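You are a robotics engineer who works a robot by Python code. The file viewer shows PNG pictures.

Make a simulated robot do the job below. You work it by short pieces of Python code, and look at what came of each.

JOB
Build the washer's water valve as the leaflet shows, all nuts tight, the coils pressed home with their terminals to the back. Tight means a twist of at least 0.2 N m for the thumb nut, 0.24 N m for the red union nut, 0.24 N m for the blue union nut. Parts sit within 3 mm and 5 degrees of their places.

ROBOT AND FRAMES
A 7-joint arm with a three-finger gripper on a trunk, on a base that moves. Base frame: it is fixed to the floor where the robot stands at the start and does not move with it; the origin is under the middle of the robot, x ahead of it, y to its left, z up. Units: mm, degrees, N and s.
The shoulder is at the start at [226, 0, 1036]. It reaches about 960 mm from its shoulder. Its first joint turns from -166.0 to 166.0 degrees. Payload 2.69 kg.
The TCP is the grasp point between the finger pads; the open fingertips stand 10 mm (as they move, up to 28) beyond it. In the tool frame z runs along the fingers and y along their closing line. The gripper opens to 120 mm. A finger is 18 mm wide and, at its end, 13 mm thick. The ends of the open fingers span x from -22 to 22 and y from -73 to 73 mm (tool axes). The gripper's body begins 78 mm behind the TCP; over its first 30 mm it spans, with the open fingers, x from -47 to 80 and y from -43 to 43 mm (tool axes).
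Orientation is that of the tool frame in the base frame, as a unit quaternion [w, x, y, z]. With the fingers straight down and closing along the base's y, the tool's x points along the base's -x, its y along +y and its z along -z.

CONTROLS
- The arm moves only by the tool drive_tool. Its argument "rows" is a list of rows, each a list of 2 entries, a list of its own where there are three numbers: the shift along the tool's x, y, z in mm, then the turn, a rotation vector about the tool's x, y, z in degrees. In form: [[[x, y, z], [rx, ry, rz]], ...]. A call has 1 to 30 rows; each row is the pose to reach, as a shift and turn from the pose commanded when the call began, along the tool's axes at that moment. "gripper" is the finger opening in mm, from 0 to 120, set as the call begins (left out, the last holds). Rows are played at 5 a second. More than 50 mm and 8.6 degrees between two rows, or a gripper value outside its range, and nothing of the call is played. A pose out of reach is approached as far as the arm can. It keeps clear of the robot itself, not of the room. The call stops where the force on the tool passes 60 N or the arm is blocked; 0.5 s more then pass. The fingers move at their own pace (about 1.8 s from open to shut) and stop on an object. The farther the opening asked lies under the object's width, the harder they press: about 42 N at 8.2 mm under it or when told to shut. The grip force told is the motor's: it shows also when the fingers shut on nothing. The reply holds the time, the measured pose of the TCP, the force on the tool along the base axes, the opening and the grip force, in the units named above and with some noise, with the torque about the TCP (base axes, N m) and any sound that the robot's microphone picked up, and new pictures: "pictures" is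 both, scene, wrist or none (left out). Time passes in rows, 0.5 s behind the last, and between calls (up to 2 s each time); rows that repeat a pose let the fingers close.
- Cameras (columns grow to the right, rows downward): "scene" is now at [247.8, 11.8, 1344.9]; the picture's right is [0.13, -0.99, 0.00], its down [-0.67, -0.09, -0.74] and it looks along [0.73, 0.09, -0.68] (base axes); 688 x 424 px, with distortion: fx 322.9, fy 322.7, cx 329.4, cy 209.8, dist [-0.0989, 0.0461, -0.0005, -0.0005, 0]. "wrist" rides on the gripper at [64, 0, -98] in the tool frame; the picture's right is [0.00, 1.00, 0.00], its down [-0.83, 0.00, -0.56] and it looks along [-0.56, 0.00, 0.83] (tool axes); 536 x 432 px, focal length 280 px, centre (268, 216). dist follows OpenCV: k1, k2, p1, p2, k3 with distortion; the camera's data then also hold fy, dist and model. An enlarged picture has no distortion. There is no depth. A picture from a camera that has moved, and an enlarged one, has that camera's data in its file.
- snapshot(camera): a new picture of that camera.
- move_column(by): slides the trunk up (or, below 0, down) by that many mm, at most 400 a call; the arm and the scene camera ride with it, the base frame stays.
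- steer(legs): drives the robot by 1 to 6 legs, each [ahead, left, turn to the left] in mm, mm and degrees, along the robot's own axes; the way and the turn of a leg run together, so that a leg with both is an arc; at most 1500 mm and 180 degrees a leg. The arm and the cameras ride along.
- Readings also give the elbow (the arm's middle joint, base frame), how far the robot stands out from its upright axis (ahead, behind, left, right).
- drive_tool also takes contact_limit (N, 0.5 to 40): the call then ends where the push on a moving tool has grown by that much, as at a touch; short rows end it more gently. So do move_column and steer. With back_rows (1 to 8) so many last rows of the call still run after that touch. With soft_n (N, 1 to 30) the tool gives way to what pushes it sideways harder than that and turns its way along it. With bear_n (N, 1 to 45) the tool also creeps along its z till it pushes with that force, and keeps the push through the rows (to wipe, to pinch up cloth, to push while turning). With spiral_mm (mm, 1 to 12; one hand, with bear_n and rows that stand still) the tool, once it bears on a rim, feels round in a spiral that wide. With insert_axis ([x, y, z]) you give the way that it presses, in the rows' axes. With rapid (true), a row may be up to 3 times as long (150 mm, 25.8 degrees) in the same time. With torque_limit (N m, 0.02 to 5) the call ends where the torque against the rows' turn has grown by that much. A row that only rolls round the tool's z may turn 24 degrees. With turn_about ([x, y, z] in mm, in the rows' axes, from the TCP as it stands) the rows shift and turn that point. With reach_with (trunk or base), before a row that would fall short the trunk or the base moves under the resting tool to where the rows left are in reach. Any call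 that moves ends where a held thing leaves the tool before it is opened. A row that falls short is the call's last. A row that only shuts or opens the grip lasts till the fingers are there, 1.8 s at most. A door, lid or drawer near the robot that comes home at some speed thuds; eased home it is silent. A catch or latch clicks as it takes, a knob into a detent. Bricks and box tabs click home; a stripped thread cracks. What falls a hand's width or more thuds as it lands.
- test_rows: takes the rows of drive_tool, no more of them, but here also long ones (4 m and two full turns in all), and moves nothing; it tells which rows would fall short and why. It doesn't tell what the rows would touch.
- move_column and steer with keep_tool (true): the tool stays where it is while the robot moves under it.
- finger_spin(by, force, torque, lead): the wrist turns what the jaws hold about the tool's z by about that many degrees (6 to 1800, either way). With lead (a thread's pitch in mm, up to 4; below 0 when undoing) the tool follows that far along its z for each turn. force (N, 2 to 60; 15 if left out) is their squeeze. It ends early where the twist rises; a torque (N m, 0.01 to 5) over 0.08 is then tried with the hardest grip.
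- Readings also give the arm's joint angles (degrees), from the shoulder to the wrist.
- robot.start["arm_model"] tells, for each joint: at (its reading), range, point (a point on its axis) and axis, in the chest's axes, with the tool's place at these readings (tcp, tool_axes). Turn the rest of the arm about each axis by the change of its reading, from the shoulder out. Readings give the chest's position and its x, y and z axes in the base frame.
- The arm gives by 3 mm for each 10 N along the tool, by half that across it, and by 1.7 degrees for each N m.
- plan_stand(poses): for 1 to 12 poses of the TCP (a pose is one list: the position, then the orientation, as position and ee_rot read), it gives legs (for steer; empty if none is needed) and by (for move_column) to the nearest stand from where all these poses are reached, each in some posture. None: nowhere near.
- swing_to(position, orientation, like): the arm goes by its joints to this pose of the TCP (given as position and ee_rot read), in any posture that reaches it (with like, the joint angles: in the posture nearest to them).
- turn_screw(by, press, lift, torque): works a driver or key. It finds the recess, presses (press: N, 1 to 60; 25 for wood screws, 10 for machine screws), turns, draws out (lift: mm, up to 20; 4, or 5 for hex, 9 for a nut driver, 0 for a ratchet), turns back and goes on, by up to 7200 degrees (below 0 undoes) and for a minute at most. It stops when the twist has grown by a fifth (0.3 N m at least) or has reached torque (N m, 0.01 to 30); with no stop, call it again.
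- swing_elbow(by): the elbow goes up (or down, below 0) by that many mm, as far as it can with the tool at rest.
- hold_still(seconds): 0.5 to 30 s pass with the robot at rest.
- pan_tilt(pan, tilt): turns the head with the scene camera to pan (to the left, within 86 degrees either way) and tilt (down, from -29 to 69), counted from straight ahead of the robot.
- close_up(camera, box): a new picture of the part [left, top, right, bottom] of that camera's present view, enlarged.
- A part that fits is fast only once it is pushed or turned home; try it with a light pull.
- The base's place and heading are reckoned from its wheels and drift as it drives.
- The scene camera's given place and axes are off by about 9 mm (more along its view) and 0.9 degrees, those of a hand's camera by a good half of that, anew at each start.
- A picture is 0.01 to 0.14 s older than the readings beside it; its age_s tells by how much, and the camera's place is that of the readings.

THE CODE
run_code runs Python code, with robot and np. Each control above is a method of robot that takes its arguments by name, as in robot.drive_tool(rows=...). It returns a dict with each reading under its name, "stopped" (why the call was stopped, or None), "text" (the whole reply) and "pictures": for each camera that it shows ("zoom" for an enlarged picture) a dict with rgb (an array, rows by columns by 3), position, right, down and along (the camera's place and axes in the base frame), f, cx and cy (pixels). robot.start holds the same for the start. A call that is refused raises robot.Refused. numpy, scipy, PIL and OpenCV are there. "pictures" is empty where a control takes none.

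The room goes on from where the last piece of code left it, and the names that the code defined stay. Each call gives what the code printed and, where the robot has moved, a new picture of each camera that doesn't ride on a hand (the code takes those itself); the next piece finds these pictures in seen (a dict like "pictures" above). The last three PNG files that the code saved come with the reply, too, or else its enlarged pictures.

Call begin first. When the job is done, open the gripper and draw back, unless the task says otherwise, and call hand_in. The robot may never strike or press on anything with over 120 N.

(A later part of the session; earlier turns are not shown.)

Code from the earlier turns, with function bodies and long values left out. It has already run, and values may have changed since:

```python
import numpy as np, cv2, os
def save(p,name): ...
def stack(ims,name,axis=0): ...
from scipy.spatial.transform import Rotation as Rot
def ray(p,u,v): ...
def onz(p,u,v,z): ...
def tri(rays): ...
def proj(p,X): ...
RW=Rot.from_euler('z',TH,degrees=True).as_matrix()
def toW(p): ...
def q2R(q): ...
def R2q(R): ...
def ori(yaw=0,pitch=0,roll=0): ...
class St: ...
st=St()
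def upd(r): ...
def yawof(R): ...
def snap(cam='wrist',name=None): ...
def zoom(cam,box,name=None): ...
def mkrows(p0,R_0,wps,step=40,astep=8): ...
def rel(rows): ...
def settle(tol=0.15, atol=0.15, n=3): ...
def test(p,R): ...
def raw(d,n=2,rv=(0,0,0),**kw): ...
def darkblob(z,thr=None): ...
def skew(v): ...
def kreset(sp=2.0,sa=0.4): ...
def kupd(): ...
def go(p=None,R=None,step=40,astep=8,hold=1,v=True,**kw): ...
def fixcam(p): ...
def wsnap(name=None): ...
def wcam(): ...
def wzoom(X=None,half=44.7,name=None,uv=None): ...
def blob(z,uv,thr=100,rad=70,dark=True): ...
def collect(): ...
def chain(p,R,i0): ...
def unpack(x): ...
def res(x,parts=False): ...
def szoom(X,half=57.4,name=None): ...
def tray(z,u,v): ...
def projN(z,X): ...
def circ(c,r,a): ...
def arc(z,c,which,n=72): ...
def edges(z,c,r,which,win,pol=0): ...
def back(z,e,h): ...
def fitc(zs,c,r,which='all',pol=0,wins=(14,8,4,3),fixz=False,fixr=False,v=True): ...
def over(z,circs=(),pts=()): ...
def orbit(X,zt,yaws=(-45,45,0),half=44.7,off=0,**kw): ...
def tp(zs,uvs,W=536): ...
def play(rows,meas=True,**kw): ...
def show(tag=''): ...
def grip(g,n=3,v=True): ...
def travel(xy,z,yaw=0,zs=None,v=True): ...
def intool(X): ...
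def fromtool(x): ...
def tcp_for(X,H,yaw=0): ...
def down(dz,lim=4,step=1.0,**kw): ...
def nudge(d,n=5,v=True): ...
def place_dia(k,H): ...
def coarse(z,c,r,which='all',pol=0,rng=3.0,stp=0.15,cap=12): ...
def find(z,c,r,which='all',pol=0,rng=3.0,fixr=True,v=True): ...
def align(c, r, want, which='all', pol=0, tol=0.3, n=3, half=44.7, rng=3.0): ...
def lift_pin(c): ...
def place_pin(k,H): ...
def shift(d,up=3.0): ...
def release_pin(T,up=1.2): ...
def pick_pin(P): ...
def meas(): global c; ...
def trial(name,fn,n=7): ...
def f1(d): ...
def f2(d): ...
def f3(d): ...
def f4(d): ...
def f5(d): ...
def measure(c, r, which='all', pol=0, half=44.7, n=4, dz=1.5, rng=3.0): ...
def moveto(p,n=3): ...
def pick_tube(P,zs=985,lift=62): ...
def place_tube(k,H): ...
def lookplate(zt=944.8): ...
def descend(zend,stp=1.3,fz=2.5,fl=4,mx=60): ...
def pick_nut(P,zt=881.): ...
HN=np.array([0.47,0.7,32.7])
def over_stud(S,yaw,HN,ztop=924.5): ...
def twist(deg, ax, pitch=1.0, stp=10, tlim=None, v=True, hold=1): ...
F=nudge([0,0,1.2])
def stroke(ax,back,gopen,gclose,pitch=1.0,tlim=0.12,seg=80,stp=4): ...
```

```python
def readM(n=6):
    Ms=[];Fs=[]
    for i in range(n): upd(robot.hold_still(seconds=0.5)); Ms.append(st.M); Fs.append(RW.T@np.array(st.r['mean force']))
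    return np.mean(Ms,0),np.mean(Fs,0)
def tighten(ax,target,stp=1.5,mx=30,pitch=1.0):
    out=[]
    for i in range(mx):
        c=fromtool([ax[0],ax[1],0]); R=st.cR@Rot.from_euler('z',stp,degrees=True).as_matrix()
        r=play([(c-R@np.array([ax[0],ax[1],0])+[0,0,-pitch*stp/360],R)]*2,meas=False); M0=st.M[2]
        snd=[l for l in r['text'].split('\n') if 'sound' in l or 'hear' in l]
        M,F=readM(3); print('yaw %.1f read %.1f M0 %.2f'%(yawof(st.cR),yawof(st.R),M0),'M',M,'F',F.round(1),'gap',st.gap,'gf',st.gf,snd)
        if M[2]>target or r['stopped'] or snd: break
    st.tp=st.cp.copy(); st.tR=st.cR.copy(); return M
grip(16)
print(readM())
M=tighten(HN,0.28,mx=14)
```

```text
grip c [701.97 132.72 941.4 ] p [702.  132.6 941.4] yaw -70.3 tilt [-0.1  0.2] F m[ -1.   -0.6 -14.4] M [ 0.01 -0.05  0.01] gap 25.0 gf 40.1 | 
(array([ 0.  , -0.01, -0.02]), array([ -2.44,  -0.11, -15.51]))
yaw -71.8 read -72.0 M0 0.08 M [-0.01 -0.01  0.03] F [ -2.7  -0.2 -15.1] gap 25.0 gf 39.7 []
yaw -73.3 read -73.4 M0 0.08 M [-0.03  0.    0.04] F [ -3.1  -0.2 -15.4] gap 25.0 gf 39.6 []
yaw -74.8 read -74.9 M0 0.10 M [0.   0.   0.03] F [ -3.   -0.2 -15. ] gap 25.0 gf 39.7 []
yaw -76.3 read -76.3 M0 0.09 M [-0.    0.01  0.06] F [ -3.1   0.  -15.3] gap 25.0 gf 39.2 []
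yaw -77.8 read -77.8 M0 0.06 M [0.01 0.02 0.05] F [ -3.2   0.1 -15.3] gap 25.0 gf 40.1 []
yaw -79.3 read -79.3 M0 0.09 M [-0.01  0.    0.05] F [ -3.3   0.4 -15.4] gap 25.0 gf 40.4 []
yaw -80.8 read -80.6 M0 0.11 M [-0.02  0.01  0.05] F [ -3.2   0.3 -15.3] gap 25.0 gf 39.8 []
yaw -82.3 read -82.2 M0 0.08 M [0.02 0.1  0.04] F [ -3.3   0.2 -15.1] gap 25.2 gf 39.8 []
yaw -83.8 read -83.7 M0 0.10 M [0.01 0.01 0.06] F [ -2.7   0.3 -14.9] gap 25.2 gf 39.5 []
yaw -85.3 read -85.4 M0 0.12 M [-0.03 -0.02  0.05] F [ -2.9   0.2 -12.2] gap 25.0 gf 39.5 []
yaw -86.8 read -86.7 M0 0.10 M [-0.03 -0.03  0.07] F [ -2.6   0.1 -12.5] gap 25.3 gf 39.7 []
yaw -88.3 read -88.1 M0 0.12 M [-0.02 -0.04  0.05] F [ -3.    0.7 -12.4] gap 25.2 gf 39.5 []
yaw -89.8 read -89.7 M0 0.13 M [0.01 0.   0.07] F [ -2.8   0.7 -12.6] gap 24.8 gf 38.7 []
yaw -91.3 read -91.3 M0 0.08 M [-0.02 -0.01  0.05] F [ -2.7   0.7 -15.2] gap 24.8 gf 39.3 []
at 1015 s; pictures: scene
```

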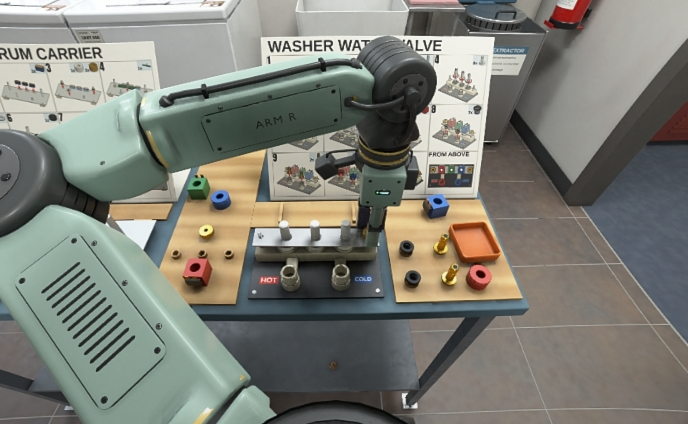

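```python
def relax(tol=2.5,n=6):
    for i in range(n):
        M,F=readM(2)
        if np.linalg.norm(F)<tol: break
        d=np.array([F[0]*0.15,F[1]*0.15,F[2]*0.25]); d=np.clip(d,-2,2)
        moveto(st.cp+d); print('relax',F.round(1),'->',st.cp, st.p.round(1),st.r['chest position'])
relax()
M=tighten(HN,0.26,stp=6,mx=14)
```

```text
relax [ -2.6   0.5 -15. ] -> [701.37 133.02 939.34] [702.1 132.6 941.5] [296.4, 100.4, 1036.4]
relax [-2.   0.3 -9. ] -> [701.07 133.06 937.34] [702.  132.6 941.5] [296.3, 100.5, 1036.5]
relax [ 2.6  0.3 -0.2] -> [701.45 133.1  937.3 ] [702.  132.6 941.5] [296.3, 100.5, 1036.4]
relax [ 3.1  0.1 -0.2] -> [701.92 133.11 937.24] [702.  132.6 941.5] [295.8, 99.6, 1036.4]
relax [ 0.1 -0.1  5.4] -> [701.94 133.1  938.6 ] [702.  132.6 941.5] [296.0, 99.6, 1036.3]
relax [-0.  -0.1  2.9] -> [701.93 133.08 939.32] [702.  132.6 941.5] [296.1, 99.6, 1036.3]
yaw -97.3 read -97.3 M0 0.14 M [-0.04 -0.04  0.05] F [0.1 0.  0.1] gap 24.8 gf 39.7 []
yaw -103.3 read -103.4 M0 0.18 M [ 0.01 -0.01  0.06] F [-0.1  0.  -0.1] gap 24.8 gf 39.5 []
yaw -109.3 read -109.3 M0 0.13 M [ 0.   -0.    0.06] F [0.1 0.1 0. ] gap 24.8 gf 39.5 []
yaw -115.3 read -115.4 M0 0.17 M [0.01 0.01 0.04] F [ 0.2  0.1 -0. ] gap 24.8 gf 39.2 []
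yaw -121.3 read -121.4 M0 0.17 M [-0.01 -0.01  0.08] F [0.  0.1 0. ] gap 24.8 gf 39.9 []
yaw -127.3 read -127.4 M0 0.16 M [0.03 0.01 0.09] F [0.1 0.1 0.2] gap 24.8 gf 39.8 []
yaw -133.3 read -133.0 M0 0.25 M [ 0.01 -0.    0.09] F [-0.   0.5 -0.1] gap 24.8 gf 39.2 []
yaw -139.3 read -139.2 M0 0.24 M [-0.02 -0.01  0.08] F [-0.1  0.1  0.1] gap 24.8 gf 39.2 []
yaw -145.3 read -145.3 M0 0.22 M [0.01 0.03 0.09] F [-1.9 -2.6 -0.1] gap 24.8 gf 39.6 []
yaw -151.3 read -151.3 M0 0.23 M [0.01 0.02 0.1 ] F [ 0.2 -3.3 -0.2] gap 24.8 gf 39.8 []
yaw -157.3 read -157.3 M0 0.22 M [ 0.01 -0.02  0.1 ] F [-0.4 -0.7  0.1] gap 24.8 gf 39.2 []
yaw -163.3 read -163.0 M0 0.12 M [-0.01  0.02  0.07] F [-0.6 -0.1  0. ] gap 24.8 gf 39.5 []
yaw -169.3 read -169.2 M0 0.27 M [-0.01  0.02  0.11] F [-0.5 -0.   0.2] gap 24.8 gf 39.7 []
yaw -175.3 read -175.2 M0 0.26 M [-0.02  0.03  0.11] F [-2.6 -3.4  0. ] gap 25.0 gf 39.7 []
at 1054 s; pictures: scene
```

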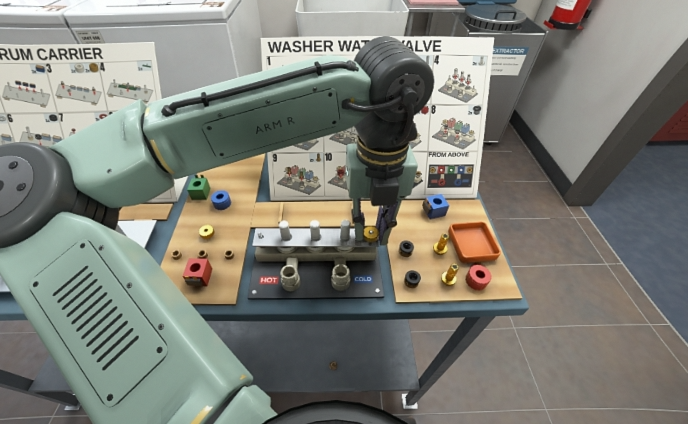

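```python
def step_turn(a,ax,n=1,hold=0,pitch=1.0):
    c=fromtool([ax[0],ax[1],0]); rows=[]
    for i in range(1,n+1):
        R=st.cR@Rot.from_euler('z',a*i/n,degrees=True).as_matrix(); rows.append((c-R@np.array([ax[0],ax[1],0])+[0,0,-pitch*a*i/n/360],R))
    t0=st.r['clock']; r=play(rows+[rows[-1]]*hold,meas=False); st.tp=st.cp.copy(); st.tR=st.cR.copy()
    snd=[l for l in r['text'].split('\n') if 'sound' in l or 'hear' in l]
    if snd: print(snd)
    return st.M[2],round(st.r['clock']-t0,2)
print([ (upd(robot.hold_still(seconds=1)),st.M[2])[1].round(2) for i in range(6)])
print('0.5 deg steps',[step_turn(0.5,HN) for i in range(8)])
print('2 deg steps',[step_turn(2,HN) for i in range(5)])
print([ (upd(robot.hold_still(seconds=0.5)),st.M[2])[1].round(2) for i in range(10)])
show()
```

```text
[np.float64(0.05), np.float64(0.08), np.float64(0.09), np.float64(0.07), np.float64(0.1), np.float64(0.1)]
0.5 deg steps [(np.float64(0.16), 0.3), (np.float64(0.23), 0.4), (np.float64(0.21), 0.3), (np.float64(0.22), 0.5), (np.float64(0.24), 0.5), (np.float64(0.21), 0.3), (np.float64(0.22), 0.5), (np.float64(0.21), 0.5)]
2 deg steps [(np.float64(0.31), 0.4), (np.float64(0.27), 0.4), (np.float64(0.22), 0.5), (np.float64(0.31), 0.6), (np.float64(0.31), 0.6)]
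[np.float64(0.13), np.float64(0.15), np.float64(0.11), np.float64(0.07), np.float64(0.12), np.float64(0.06), np.float64(0.09), np.float64(0.09), np.float64(0.09), np.float64(0.09)]
 c [702.29 134.3  939.05] p [702.4 134.5 939.8] yaw 170.4 tilt [-0.2 -0.2] F m[-0.8 -3.  -0.6] M [-0.04  0.01  0.09] gap 25.0 gf 40.6 |
at 1071 s; pictures: scene
```

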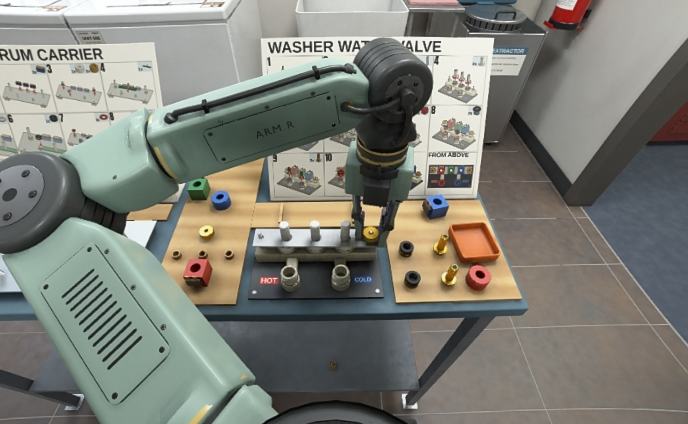

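```python
def run_to(ax,target,mx,a=3,pitch=1.0):
    Ms=[]
    for i in range(int(mx/a)):
        Ms.append(step_turn(a,ax,pitch=pitch)[0])
        if st.r['stopped'] or (len(Ms)>=4 and np.mean(Ms[-4:])>target) or Ms[-1]>target+0.15: break
    print(np.round(Ms,2),'yaw',yawof(st.cR).round(1),'F',st.F.round(1)); return np.mean(Ms[-4:])
run_to(HN,0.36,42)
print('crawl',[round(float(step_turn(0.5,HN)[0]),2) for i in range(6)])
grip(34); go(st.cp+[0,0,25],None,step=5,v=False); go([703,134,1000],None,step=15,v=False)
go([703,134,1000],-90,v=False); go([703,134,1000],0,hold=2)
z=wzoom([702,134,915],half=60,name='a.png'); st.S=snap('scene'); szoom([700,224,915],half=70,name='b.png');
```

```text
[0.27 0.3  0.38 0.34 0.24 0.21 0.35 0.38 0.4  0.41] yaw 140.7 F [-0.4 -3.6 -1.4]
crawl [0.31, 0.32, 0.32, 0.24, 0.28, 0.42]
grip c [702.77 134.37 938.96] p [703.7 134.5 941. ] yaw 137.7 tilt [-0.3  0.1] F m[ 0.2  0.3 -0.2] M [ 0.04  0.   -0.01] gap 33.7 gf 0.1 | 
go c [703.22 133.67 999.86] p [703.9 132.6 999.4] yaw 0.1 tilt [-0.1  0.1] F m[-0.1 -0.2  0.1] M [-0.01  0.01 -0.01] gap 33.7 gf 0.0 |
at 1090 s; pictures: scene, a.png, b.png
```

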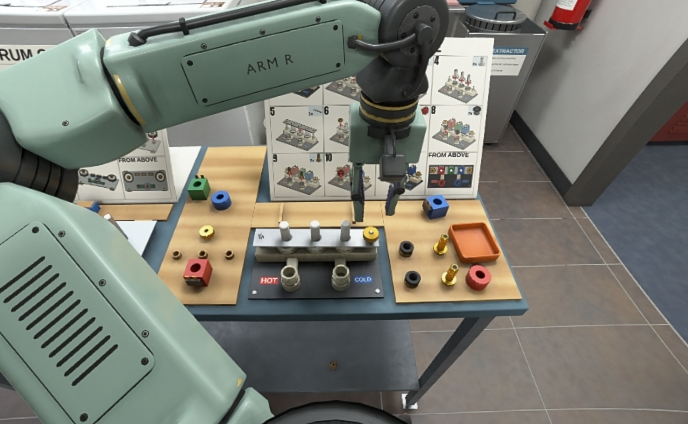

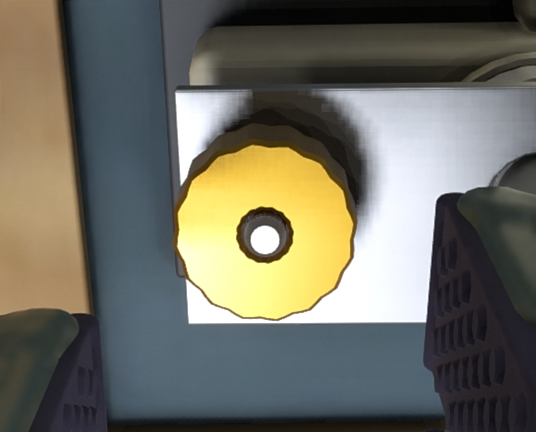

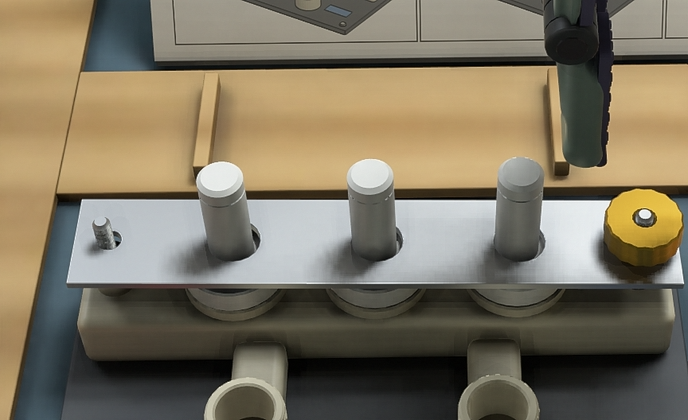

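```python
def yawto(y,stp=20):
    # turn about the vertical to an unwrapped yaw y (joint 7 decides the present branch)
    cur=yawof(st.cR)
    if st.q[6]>60 and cur>0: cur-=360
    n=max(1,int(np.ceil(abs(y-cur)/stp))); rows=[(st.cp.copy(),ori(cur+(y-cur)*i/n)) for i in range(1,n+1)]
    play(rows+[rows[-1]]); st.tp=st.cp.copy(); st.tR=ori(y)
def regrip_nut(P,yaw,zt,gopen=33):
    grip(gopen,v=False); travel(P[:2],985,st.tR,zs=990,v=False); yawto(yaw)
    go([P[0],P[1],zt+45],yaw,step=10,hold=1,v=False)
    z=wzoom(np.r_[P[:2],zt]); c=find(z,np.r_[P[:2],zt],12.3,pol=0,rng=3)
    go(tcp_for(np.r_[c[:2],zt],[0.3,0.6,24],yaw),yaw,step=5,hold=2,v=False)
    m,z,c=measure(c,12.3,pol=0,half=52); save({'rgb':over(z,[c])},'c.png')
    moveto(tcp_for(m[:3],[0.3,0.6,17.7],yaw)); return m
m=regrip_nut([702.3,133.7],-232,922.3)
grip(18); relax()
r=twist(-170,HN,stp=6)
grip(33)
st.S=snap('scene'); szoom([700,224,915],half=70,name='b.png');
```

```text
fit [702.37 132.87 922.3   12.3 ] n [56] med res 0.12
measure [703.06 132.84 922.3   12.3 ] sd [0.03 0.13]
grip c [703.35 133.44 940.  ] p [703.4 133.2 939.6] yaw 128.1 tilt [0. 0.] F m[ 0.  -0.5  0.2] M [0.01 0.03 0.  ] gap 24.8 gf 28.1 | 
twist yaw -62.0 (read -62.0) c [702.69 131.9  940.47] p [703.2 132.  939.5] Fm [ 3.5 -0.1  0.4] Mend [-0.04  0.02 -0.17] M [-0.07  0.01 -0.03] gap 25.1 gf 29.6 q7 -8.9 []
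grip c [702.69 131.9  940.47] p [702.9 132.4 939.7] yaw -62.0 tilt [ 0.1 -0. ] F m[ 0.1 -0.3  0. ] M [ 0.02  0.04 -0.01] gap 32.6 gf 0.0 |
at 1112 s; pictures: scene, c.png, b.png
```

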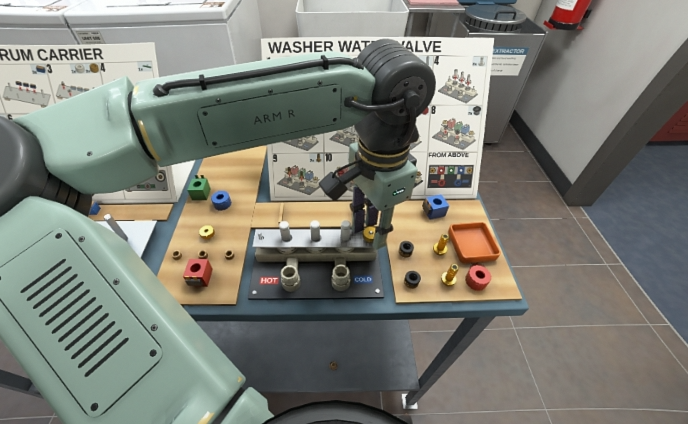

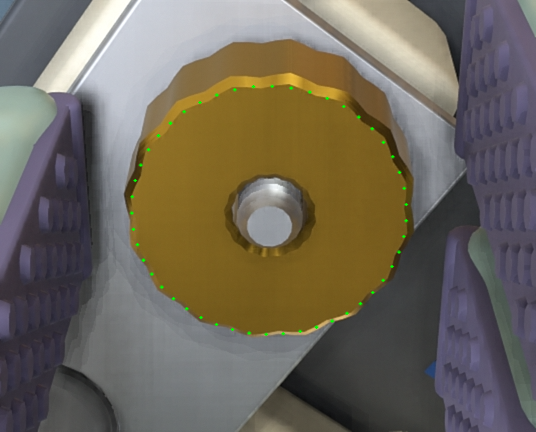

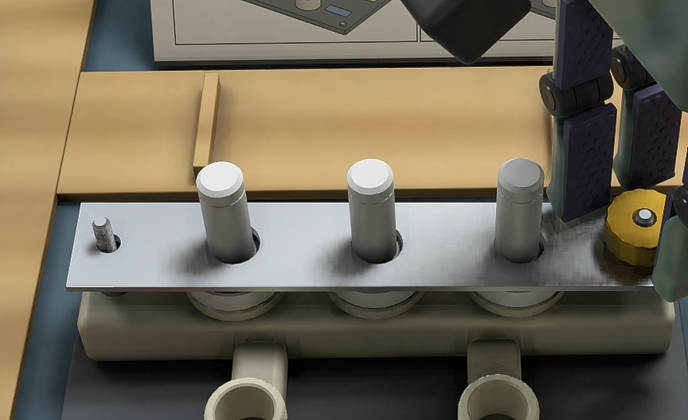

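```python
ims=[szoom([697,305,915],half=25)['rgb'][:, 150:550]]
for i in range(3):
    twist(168,HN,pitch=0,stp=20,v=False); grip(20,n=2,v=False)
    twist(-168,HN,stp=8); grip(33,n=2,v=False)
    st.S=snap('scene'); ims.append(szoom([697,305,915],half=25)['rgb'][:,150:550])
stack(ims,'a.png',1); szoom([700,224,915],half=70,name='b.png');
```

```text
twist yaw -62.0 (read -61.8) c [702.69 131.9  940.94] p [701.5 133.2 940.3] Fm [ 0.2  3.1 -0.2] Mend [ 0.07 -0.06 -0.03] M [ 0.04 -0.   -0.04] gap 25.0 gf 20.6 q7 -8.9 []
twist yaw -62.0 (read -61.8) c [702.69 131.9  941.41] p [702.4 133.  942.7] Fm [-0.4  3.3  0.5] Mend [ 0.11 -0.02 -0.02] M [ 0.14 -0.02 -0.04] gap 25.2 gf 20.1 q7 -9.3 []
twist yaw -62.0 (read -61.8) c [702.69 131.9  941.87] p [701.5 134.3 942.9] Fm [-2.5  2.3  0.7] Mend [ 0.07  0.05 -0.02] M [ 0.09  0.01 -0.03] gap 25.2 gf 19.9 q7 -8.6 []
at 1148 s; pictures: scene, a.png, b.png
```

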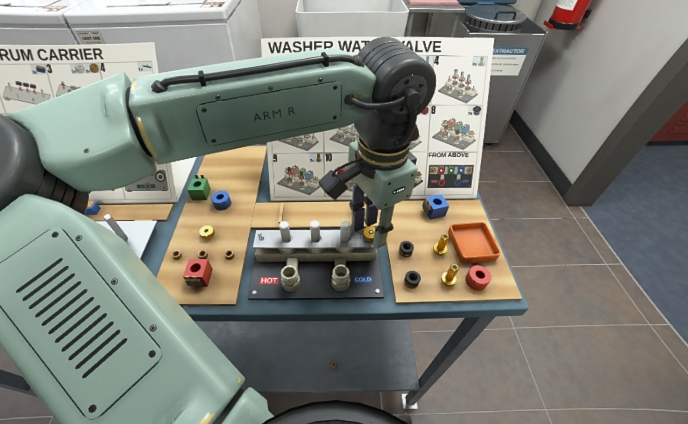

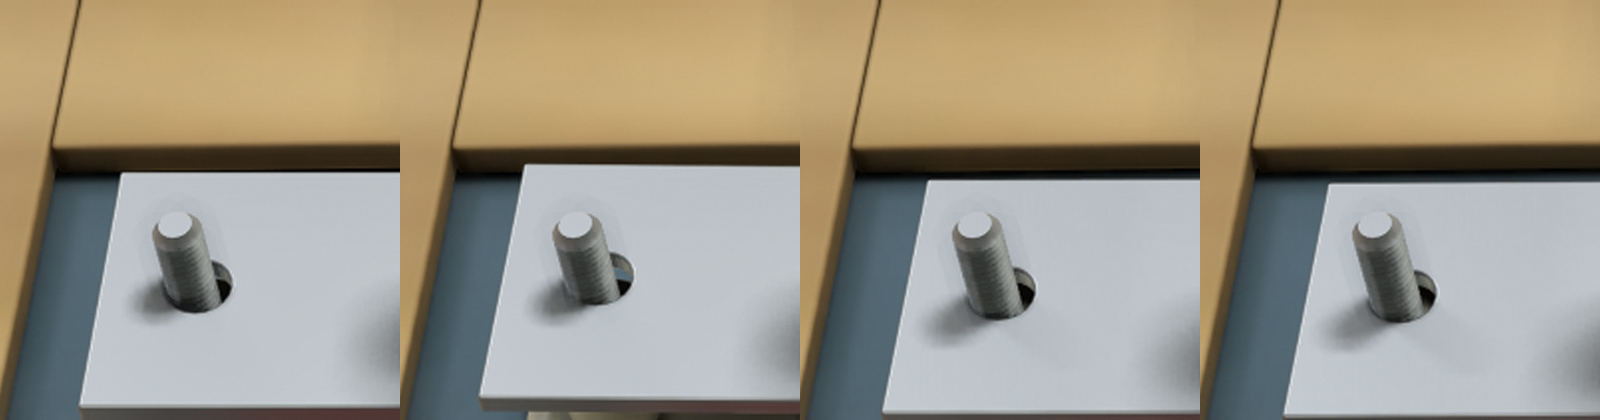

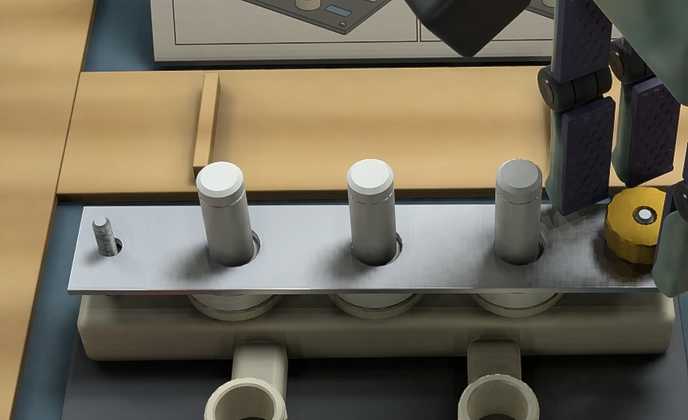

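```python
go(st.cp+[0,0,25],None,step=5,v=False); go([703,134,995],None,step=15,v=False); yawto(0)
grip(40,v=False)
travel([735.5,425.5],925,0,zs=995)
hn=pick_nut([735.5,425.8])
```

```text
go c [735.83 425.52 925.15] p [737.  425.6 925.7] yaw 0.2 tilt [-0.1 -0.1] F m[-0.2 -0.3 -0.1] M [ 0.   -0.03  0.01] gap 40.3 gf 0.1 | 
fit [735.78 426.1  881.     4.05] n [72] med res 0.05
measure [736.08 425.92 881.     4.05] sd [0.12 0.02]
grip c [735.98 425.52 898.7 ] p [735.1 425.  898.9] yaw 0.2 tilt [-0.1 -0.1] F m[-0.4  0.   0.4] M [0.   0.   0.02] gap 25.3 gf 17.3 | 
fit [736.52 426.16 935.87   4.05] n [72] med res 0.05
fit [736.57 426.16 935.87  12.3 ] n [61] med res 0.14
[-0.47  0.73 17.7 ] [-0.52  0.73 17.7 ]
at 1164 s; pictures: scene, a.png
```

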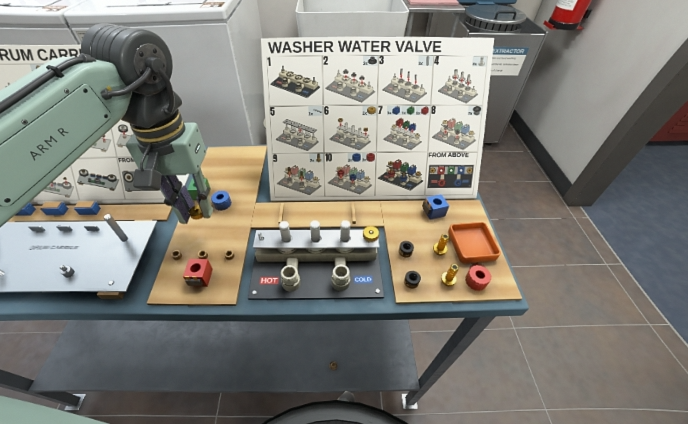

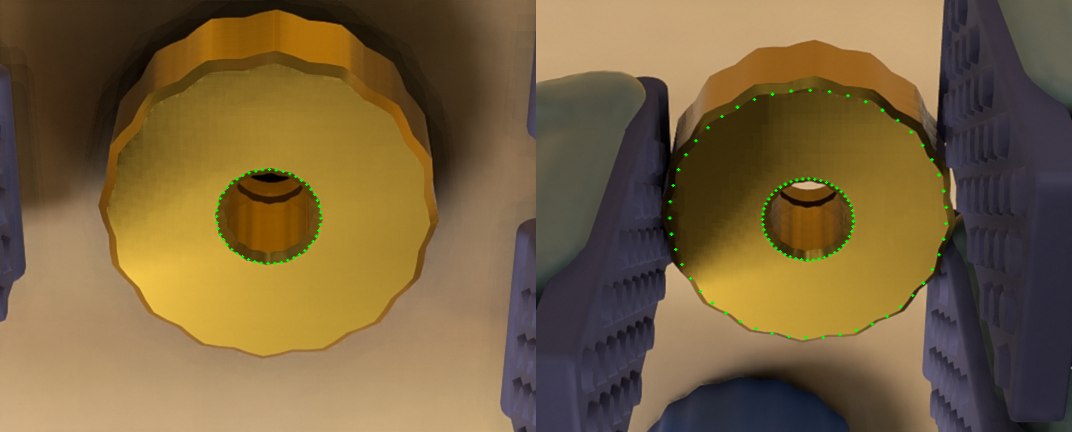

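```python
HN=np.array([-0.5,0.72,32.7])
m=over_stud([697.6,313.7],65,HN)
F=descend(940,stp=1.1,fz=2.0)
print(fromtool(HN))
z=wzoom(fromtool([0.5,0.7,17.7]),half=52,name='b.png')
```

```text
[ -86.3  110.3   71.   119.5 -117.2  -95.2 -102.7] ["joints allow a turn about the tool's z of: [280.0, -10.0]"]
measure [697.68 313.16 923.5    3.  ] sd [0.06 0.39]
go c [698.1  312.58 960.15] p [697.9 314.1 959.7] yaw 65.0 tilt [ 0.2 -0. ] F m[ 0.1  0.1 -0.5] M [0.   0.02 0.  ] gap 25.3 gf 17.0 | 
959.0:[ 0.3  0.3 -0.4] 957.9:[ 0.2 -0.2 -0.1] 956.8:[-0.1  0.  -0.3] 955.7:[-0.5  0.2 -0.6] 954.6:[-0.2  0.3 -0.4] 953.5:[ 0.1  0.2 -0.3] 952.4:[-0.  -0.  -0.5] 951.3:[-0.1  0.  -0.4] 950.2:[-0.1 -0.2 -0.5] 949.1:[-0.1 -0.  -0.6] 948.0:[-0.1  0.  -0. ] 946.9:[ 0.2  0.  -0.4] 945.8:[-0.1 -0.2 -0.2] 944.7:[ 0.2 -0.   0. ] 943.6:[-0.1 -0.2  2.4] M [-0.03  0.01  0.01]
[697.67 313.33 910.95]
at 1195 s; pictures: scene, a.png, b.png
```

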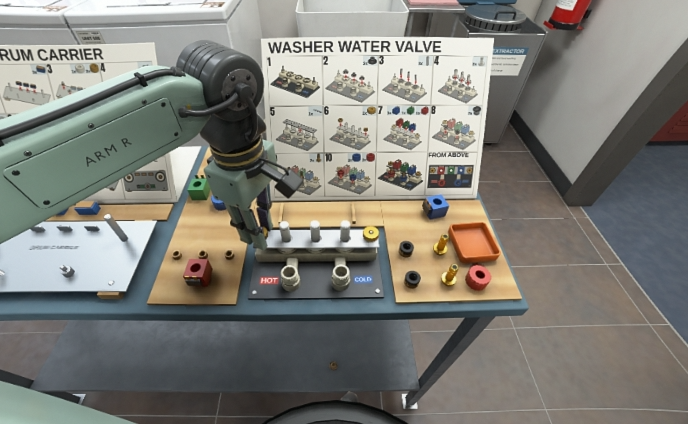

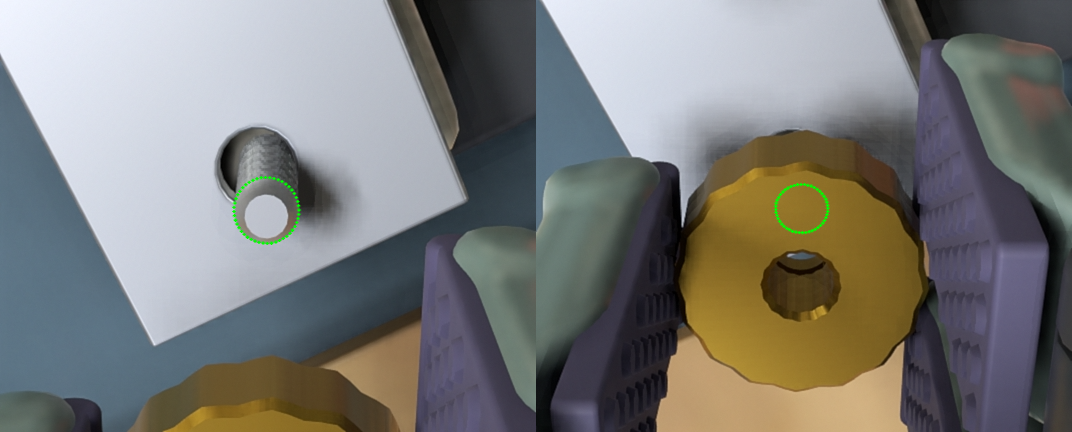

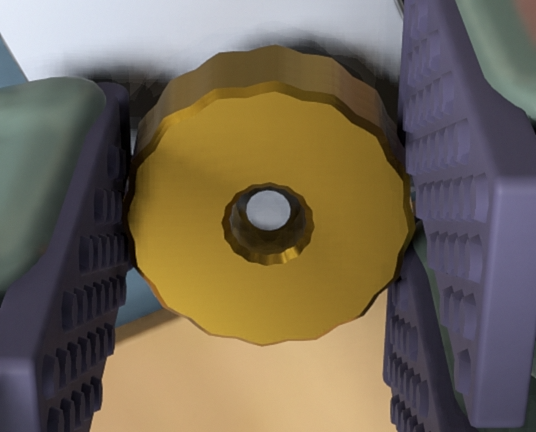

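```python
for i in range(2): r=twist(80,HN,stp=8,tlim=0.2)
F=nudge([0,0,1.2]); F=nudge([0,0,1.2]); F2=nudge([0,0,-1.4])
assert F[2]<-1.8
tot=160
for i in range(8):
    hit=stroke(HN,160,31,22,seg=160,stp=6); tot+=160
    if hit: break
print(tot)
z=wzoom(fromtool([0.5,0.7,17.7]),half=52,name='a.png'); st.S=snap('scene'); szoom([700,224,915],half=70,name='b.png');
```

```text
twist yaw -15.0 (read -15.3) c [696.99 312.77 943.43] p [696.7 312.9 944.2] Fm [0.3 0.7 2.8] Mend [-0.    0.01 -0.02] M [-0.01  0.03  0.01] gap 25.3 gf 17.4 q7 -28.9 []
twist yaw -95.0 (read -95.3) c [696.99 313.89 943.2 ] p [696.9 314.2 944.6] Fm [0.4 0.3 3.4] Mend [-0.02  0.03  0.03] M [0.02 0.02 0.02] gap 25.3 gf 16.9 q7 51.2 []
nudge c [696.99 313.89 944.4 ] p [696.8 314.2 944.6] Fm [3.5 0.1 1.2] M [0.02 0.01 0.  ] gap 25.3
nudge c [696.99 313.89 945.6 ] p [696.8 314.2 944.6] Fm [ 3.4  0.1 -1.1] M [0.02 0.03 0.03] gap 25.3
nudge c [696.99 313.89 944.2 ] p [696.8 314.2 944.6] Fm [ 3.1 -0.   1.3] M [ 0.01 -0.02  0.02] gap 25.3
Traceback (most recent call last):
  File "code87", line 4, in <module>
    assert F[2]<-1.8
           ^^^^^^^^^
AssertionError
at 1208 s; pictures: scene
```

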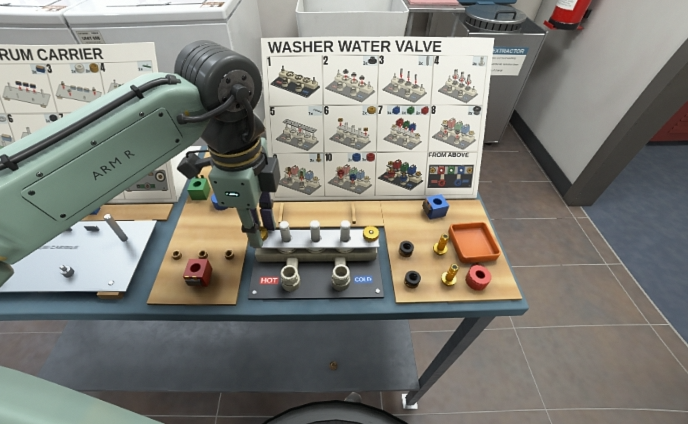

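```python
F=nudge([0,0,2.8]); F2=nudge([0.3,0,-2.6])
assert F[2]<-2.5
tot=160
for i in range(8):
    hit=stroke(HN,160,31,22,seg=160,stp=6); tot+=160
    if hit: break
print(tot)
z=wzoom(fromtool([0.5,0.7,17.7]),half=52,name='a.png'); st.S=snap('scene'); szoom([700,224,915],half=70,name='b.png');
```

```text
nudge c [696.99 313.89 947.  ] p [696.9 314.2 944.6] Fm [-1.  -0.2 -9.2] M [ 0.   -0.01 -0.04] gap 25.3
nudge c [697.29 313.89 944.4 ] p [696.9 314.2 944.6] Fm [-0.1 -0.2 -0.1] M [ 0.03  0.02 -0.05] gap 25.3
twist yaw -95.0 (read -95.2) c [697.29 313.89 943.96] p [697.1 313.8 944.4] Fm [3.3 0.  0.2] Mend [-0.01 -0.01  0.01] M [ 0.01 -0.03  0.03] gap 25.1 gf 12.0 q7 51.0 []
twist yaw -95.0 (read -94.8) c [697.29 313.89 943.51] p [697.5 313.5 943.9] Fm [ 0.3  0.5 -0.1] Mend [-0.01  0.02  0.  ] M [ 0.01 -0.01 -0.03] gap 25.2 gf 12.5 q7 50.8 []
twist yaw -95.0 (read -95.0) c [697.29 313.89 943.07] p [697.9 313.5 942.8] Fm [0.5 0.3 0.3] Mend [-0.06  0.04  0.04] M [-0.01  0.02 -0.03] gap 25.3 gf 12.3 q7 50.6 []
twist yaw -95.0 (read -94.8) c [697.29 313.89 942.63] p [696.9 312.6 941.3] Fm [ 0.1  0.3 -0. ] Mend [0.01 0.1  0.01] M [ 0.04 -0.   -0.02] gap 25.0 gf 11.3 q7 51.0 []
twist yaw -95.0 (read -95.1) c [697.29 313.89 942.18] p [697.9 314.1 941.4] Fm [ 0.7 -3.1  0.2] Mend [-0.05 -0.01 -0.03] M [-0.06  0.01  0.01] gap 25.3 gf 12.3 q7 51.0 []
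twist yaw -95.0 (read -95.0) c [697.29 313.89 941.74] p [697.5 315.2 942.2] Fm [ 0.2  0.5 -0.2] Mend [ 0.   -0.04  0.05] M [-0.01 -0.05 -0.01] gap 25.0 gf 11.7 q7 51.3 []
twist yaw -95.0 (read -95.1) c [697.29 313.89 941.29] p [696.9 313.5 942. ] Fm [ 3.2 -0.  -0. ] Mend [-0.03 -0.07  0.05] M [ 0.   -0.08  0.01] gap 24.7 gf 12.1 q7 51.2 []
twist yaw -95.0 (read -95.1) c [697.29 313.89 940.85] p [697.8 314.3 941. ] Fm [ 3.   0.8 -0. ] Mend [ 0.03 -0.01  0.1 ] M [ 0.01 -0.01  0.04] gap 25.2 gf 11.9 q7 51.1 []
1440
at 1312 s; pictures: scene, a.png, b.png
```

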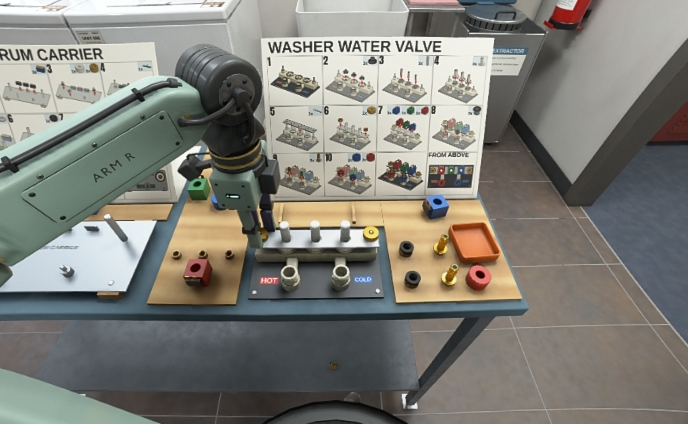

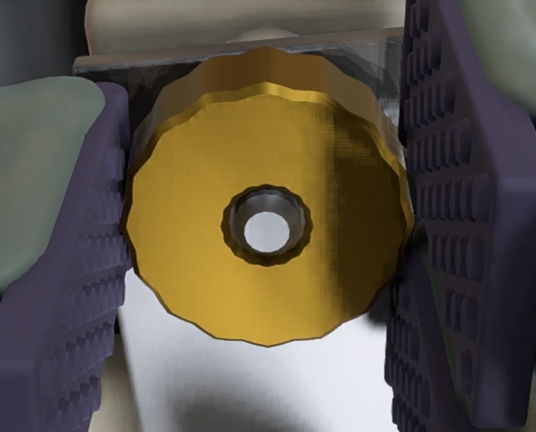

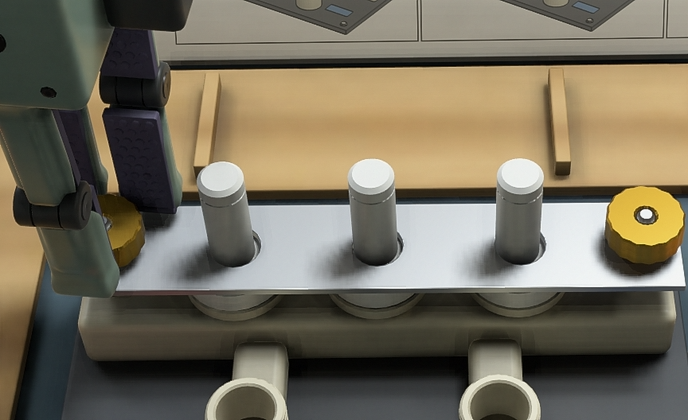

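```python
HL=HN.copy(); HR=np.array([0.2,0.7,32.7])
def leave_nut():
    grip(33,v=False); go(st.cp+[0,0,25],None,step=5,v=False); go([st.cp[0],st.cp[1],992],None,step=15,v=False)
leave_nut(); print(yawof(st.cR),st.q)
m=regrip_nut([702.6,133.3],-62,924.2)
grip(22); relax()
r=twist(168,HR,stp=6,tlim=0.12)
for i in range(3):
    if r['stopped'] or st.Mm[2]>0.05: break
    grip(31,n=2,v=False); twist(-168,HR,pitch=0,stp=20,v=False); grip(22,n=2,v=False)
    r=twist(168,HR,stp=6,tlim=0.12)
st.S=snap('scene'); szoom([700,224,915],half=70,name='b.png');
```

```text
-95.00778021982092 [ -83.5  104.9   66.7  120.7 -115.3 -101.5   52.2]
fit [703.25 134.88 924.2   12.3 ] n [69] med res 0.13
measure [702.51 134.95 924.2   12.3 ] sd [0.04 0.16]
grip c [702.12 134.4  941.9 ] p [701.7 134.6 943.2] yaw -62.0 tilt [-0.1 -0.1] F m[ 0.2 -1.5 -0.2] M [-0.04  0.04  0.03] gap 24.8 gf 12.1 | 
twist yaw 130.0 (read 130.2) c [703.06 135.51 941.43] p [703.  133.6 941.1] Fm [ 0.5 -3.7  0.8] Mend [-0.09  0.02  0.08] M [-0.07 -0.01  0.06] gap 24.8 gf 11.4 q7 155.4 []
at 1337 s; pictures: scene, c.png, b.png
```

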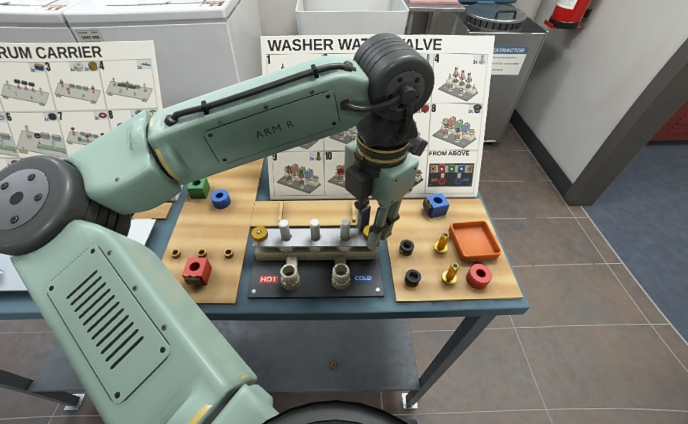

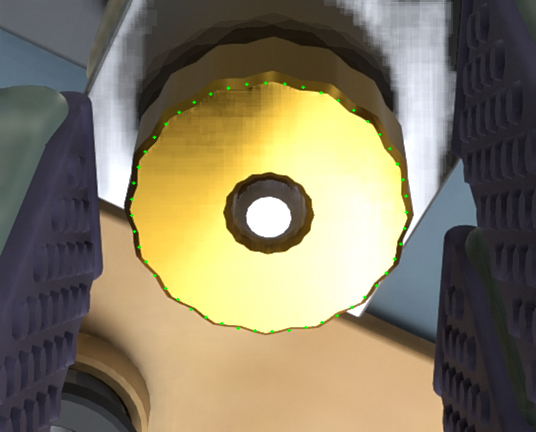

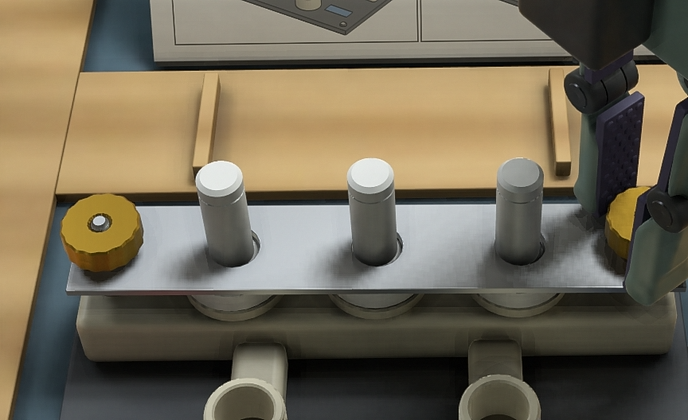

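```python
grip(31,n=2,v=False); twist(-168,HR,pitch=0,stp=20,v=False); grip(17.5,n=2); relax()
run_to(HR,0.2,165)
leave_nut(); yawto(-60)
m=regrip_nut([697.7,313.4],65,923.2)
grip(17.5); relax()
run_to(HL,0.34,160)
st.S=snap('scene'); szoom([700,224,915],half=70,name='b.png');
```

```text
grip c [702.12 134.4  941.43] p [701.5 134.6 942. ] yaw -62.1 tilt [0.1 0.1] F m[-0.1  0.3 -0. ] M [ 0.02 -0.03  0.03] gap 25.1 gf 31.6 | 
[0.15 0.11 0.12 0.15 0.12 0.14 0.16 0.12 0.15 0.12 0.15 0.14 0.18 0.18 0.16 0.16 0.12 0.13 0.17 0.15 0.14 0.17 0.16 0.2  0.18 0.16 0.21 0.22 0.22] yaw -149.0 F [ 3.1 -0.  -0.7]
fit [697.71 313.67 923.2   12.3 ] n [60] med res 0.11
measure [697.91 313.92 923.2   12.3 ] sd [0.04 0.29]
grip c [698.58 313.93 940.9 ] p [698.3 313.2 941. ] yaw 64.8 tilt [-0.2 -0.2] F m[ 0.5 -3.  -0.3] M [-0.03  0.04  0.01] gap 25.2 gf 31.7 | 
relax [ 0.7 -3.1 -0.2] -> [698.68 313.47 940.86] [698.3 313.2 941. ] [297.0, 99.3, 1038.9]
[0.13 0.19 0.16 0.16 0.17 0.19 0.17 0.19 0.17 0.17 0.22 0.21 0.2  0.24 0.17 0.24 0.17 0.19 0.21 0.2  0.23 0.2  0.15 0.24 0.23 0.27 0.26 0.22 0.24 0.24 0.23
 0.18 0.22 0.27 0.26 0.18 0.26 0.16 0.12 0.26 0.29 0.34 0.24 0.31 0.24 0.14 0.25 0.3  0.33 0.19 0.3  0.29 0.25] yaw -94.0 F [-3.8  3.4 -0.1]
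at 1404 s; pictures: scene, c.png, b.png
```

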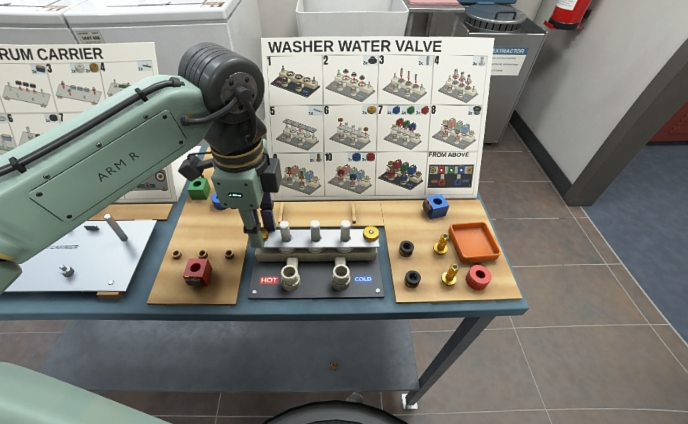

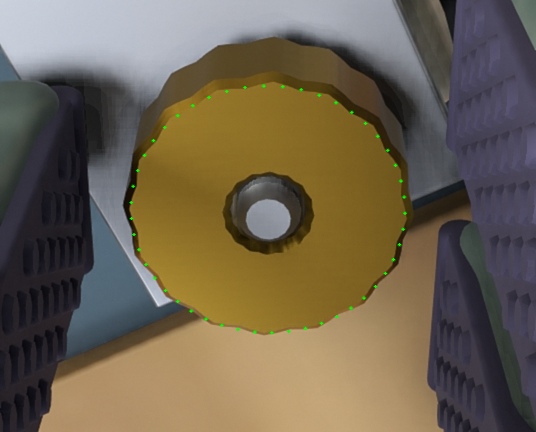

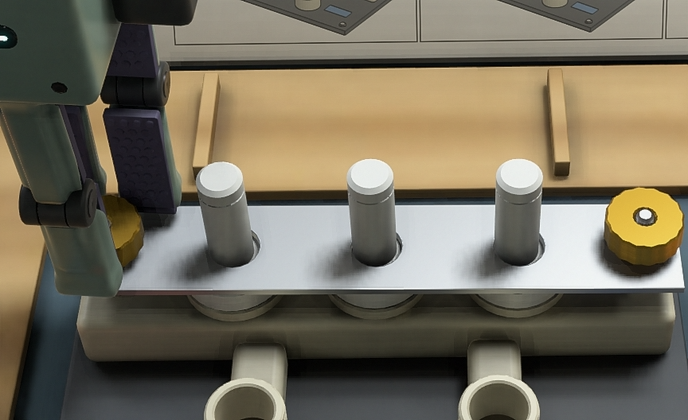

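```python
leave_nut()
m=regrip_nut([702.6,134.3],-62,923.2)
grip(17); relax()
v=run_to(HR,0.34,165)
if v<0.33:
    n=(-62-yawof(st.cR))%360
    grip(31,n=2,v=False); twist(-n,HR,pitch=0,stp=20,v=False); grip(17,n=2); relax(); v=run_to(HR,0.34,120)
print('right',v, readM())
leave_nut(); yawto(-60)
m=regrip_nut([697.8,313.6],65,922.8)
grip(17); relax()
v=run_to(HL,0.34,160); print('left',v,readM())
st.S=snap('scene'); szoom([700,224,915],half=70,name='b.png');
```

```text
fit [701.87 133.93 923.2   12.3 ] n [69] med res 0.13
measure [701.8  134.66 923.2   12.3 ] sd [0.07 0.11]
grip c [701.41 134.11 940.9 ] p [700.7 133.2 941.2] yaw -62.1 tilt [ 0.2 -0.1] F m[-0.4 -0.   0.2] M [-0.02  0.05  0.04] gap 25.3 gf 30.2 | 
[0.28 0.29 0.25 0.3  0.3  0.26 0.32 0.24 0.29 0.27 0.33 0.27 0.32 0.3  0.11 0.2  0.24 0.21 0.24 0.12 0.2  0.21 0.25 0.28 0.32 0.3  0.35 0.36 0.32 0.09 0.18
 0.22 0.24 0.27 0.15 0.26 0.09 0.27 0.3  0.39 0.33 0.34 0.15 0.2  0.22 0.21 0.22 0.21 0.07 0.23 0.28 0.35 0.39 0.29 0.15] yaw 133.0 F [ 2.9 -0.2  0.6]
grip c [701.41 134.11 940.44] p [702.5 133.9 941.1] yaw -62.0 tilt [0.2 0.3] F m[2.3 3.2 0. ] M [-0.03  0.01 -0.01] gap 25.1 gf 40.4 | 
relax [2.4 2.7 0.4] -> [701.77 134.52 940.55] [702.5 133.9 941.1] [296.4, 100.7, 1037.2]
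relax [2.1 2.9 0.2] -> [702.09 134.96 940.6 ] [702.5 133.9 941.1] [296.2, 100.5, 1037.2]
[0.07 0.32 0.32 0.39 0.41] yaw -77.0 F [ 0.7  1.  -0.1]
right 0.36 (array([0.  , 0.01, 0.11]), array([-0.32,  0.32,  0.02]))
fit [697.72 313.43 922.8   12.3 ] n [56] med res 0.13
measure [697.57 313.69 922.8   12.3 ] sd [0.33 0.22]
grip c [698.24 313.71 940.5 ] p [698.  313.7 941.2] yaw 65.2 tilt [-0.2  0.2] F m[ 0.1 -0.3  0.1] M [ 0.   -0.03  0.05] gap 25.1 gf 40.0 | 
[0.34 0.28 0.37 0.41] yaw 53.0 F [-0.5 -1.2  0.3]
left 0.35000000000000003 (array([-0.02,  0.03,  0.1 ]), array([-0.21, -0.19,  0.09]))
at 1490 s; pictures: scene, c.png, b.png
```

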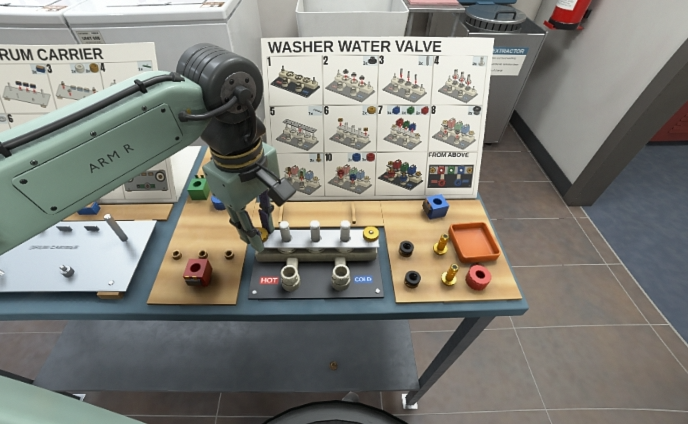

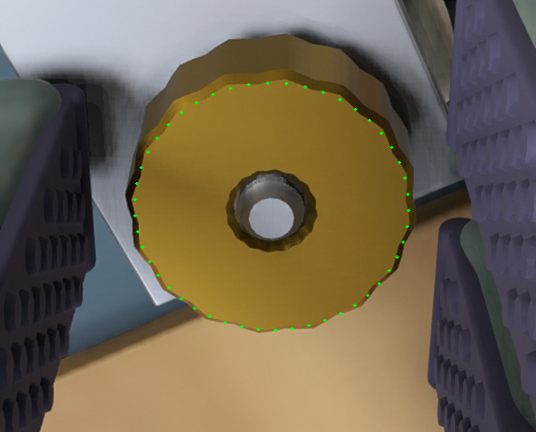

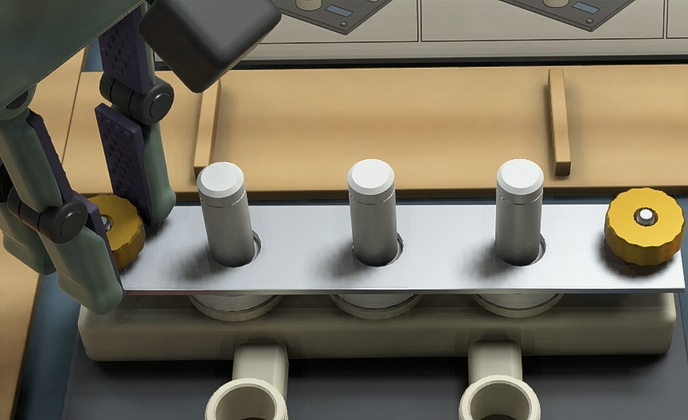

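```python
leave_nut(); yawto(0); grip(60,v=False)
go([760,440,1000],0,v=False)
G=np.array([843,470,895.])
zG=orbit(G,965,yaws=(-30,30,0),half=60)
stack([z['rgb'] for z in zG],'a.png',1); wsnap('b.png');
```

```text
at 1503 s; pictures: scene, a.png, b.png
```

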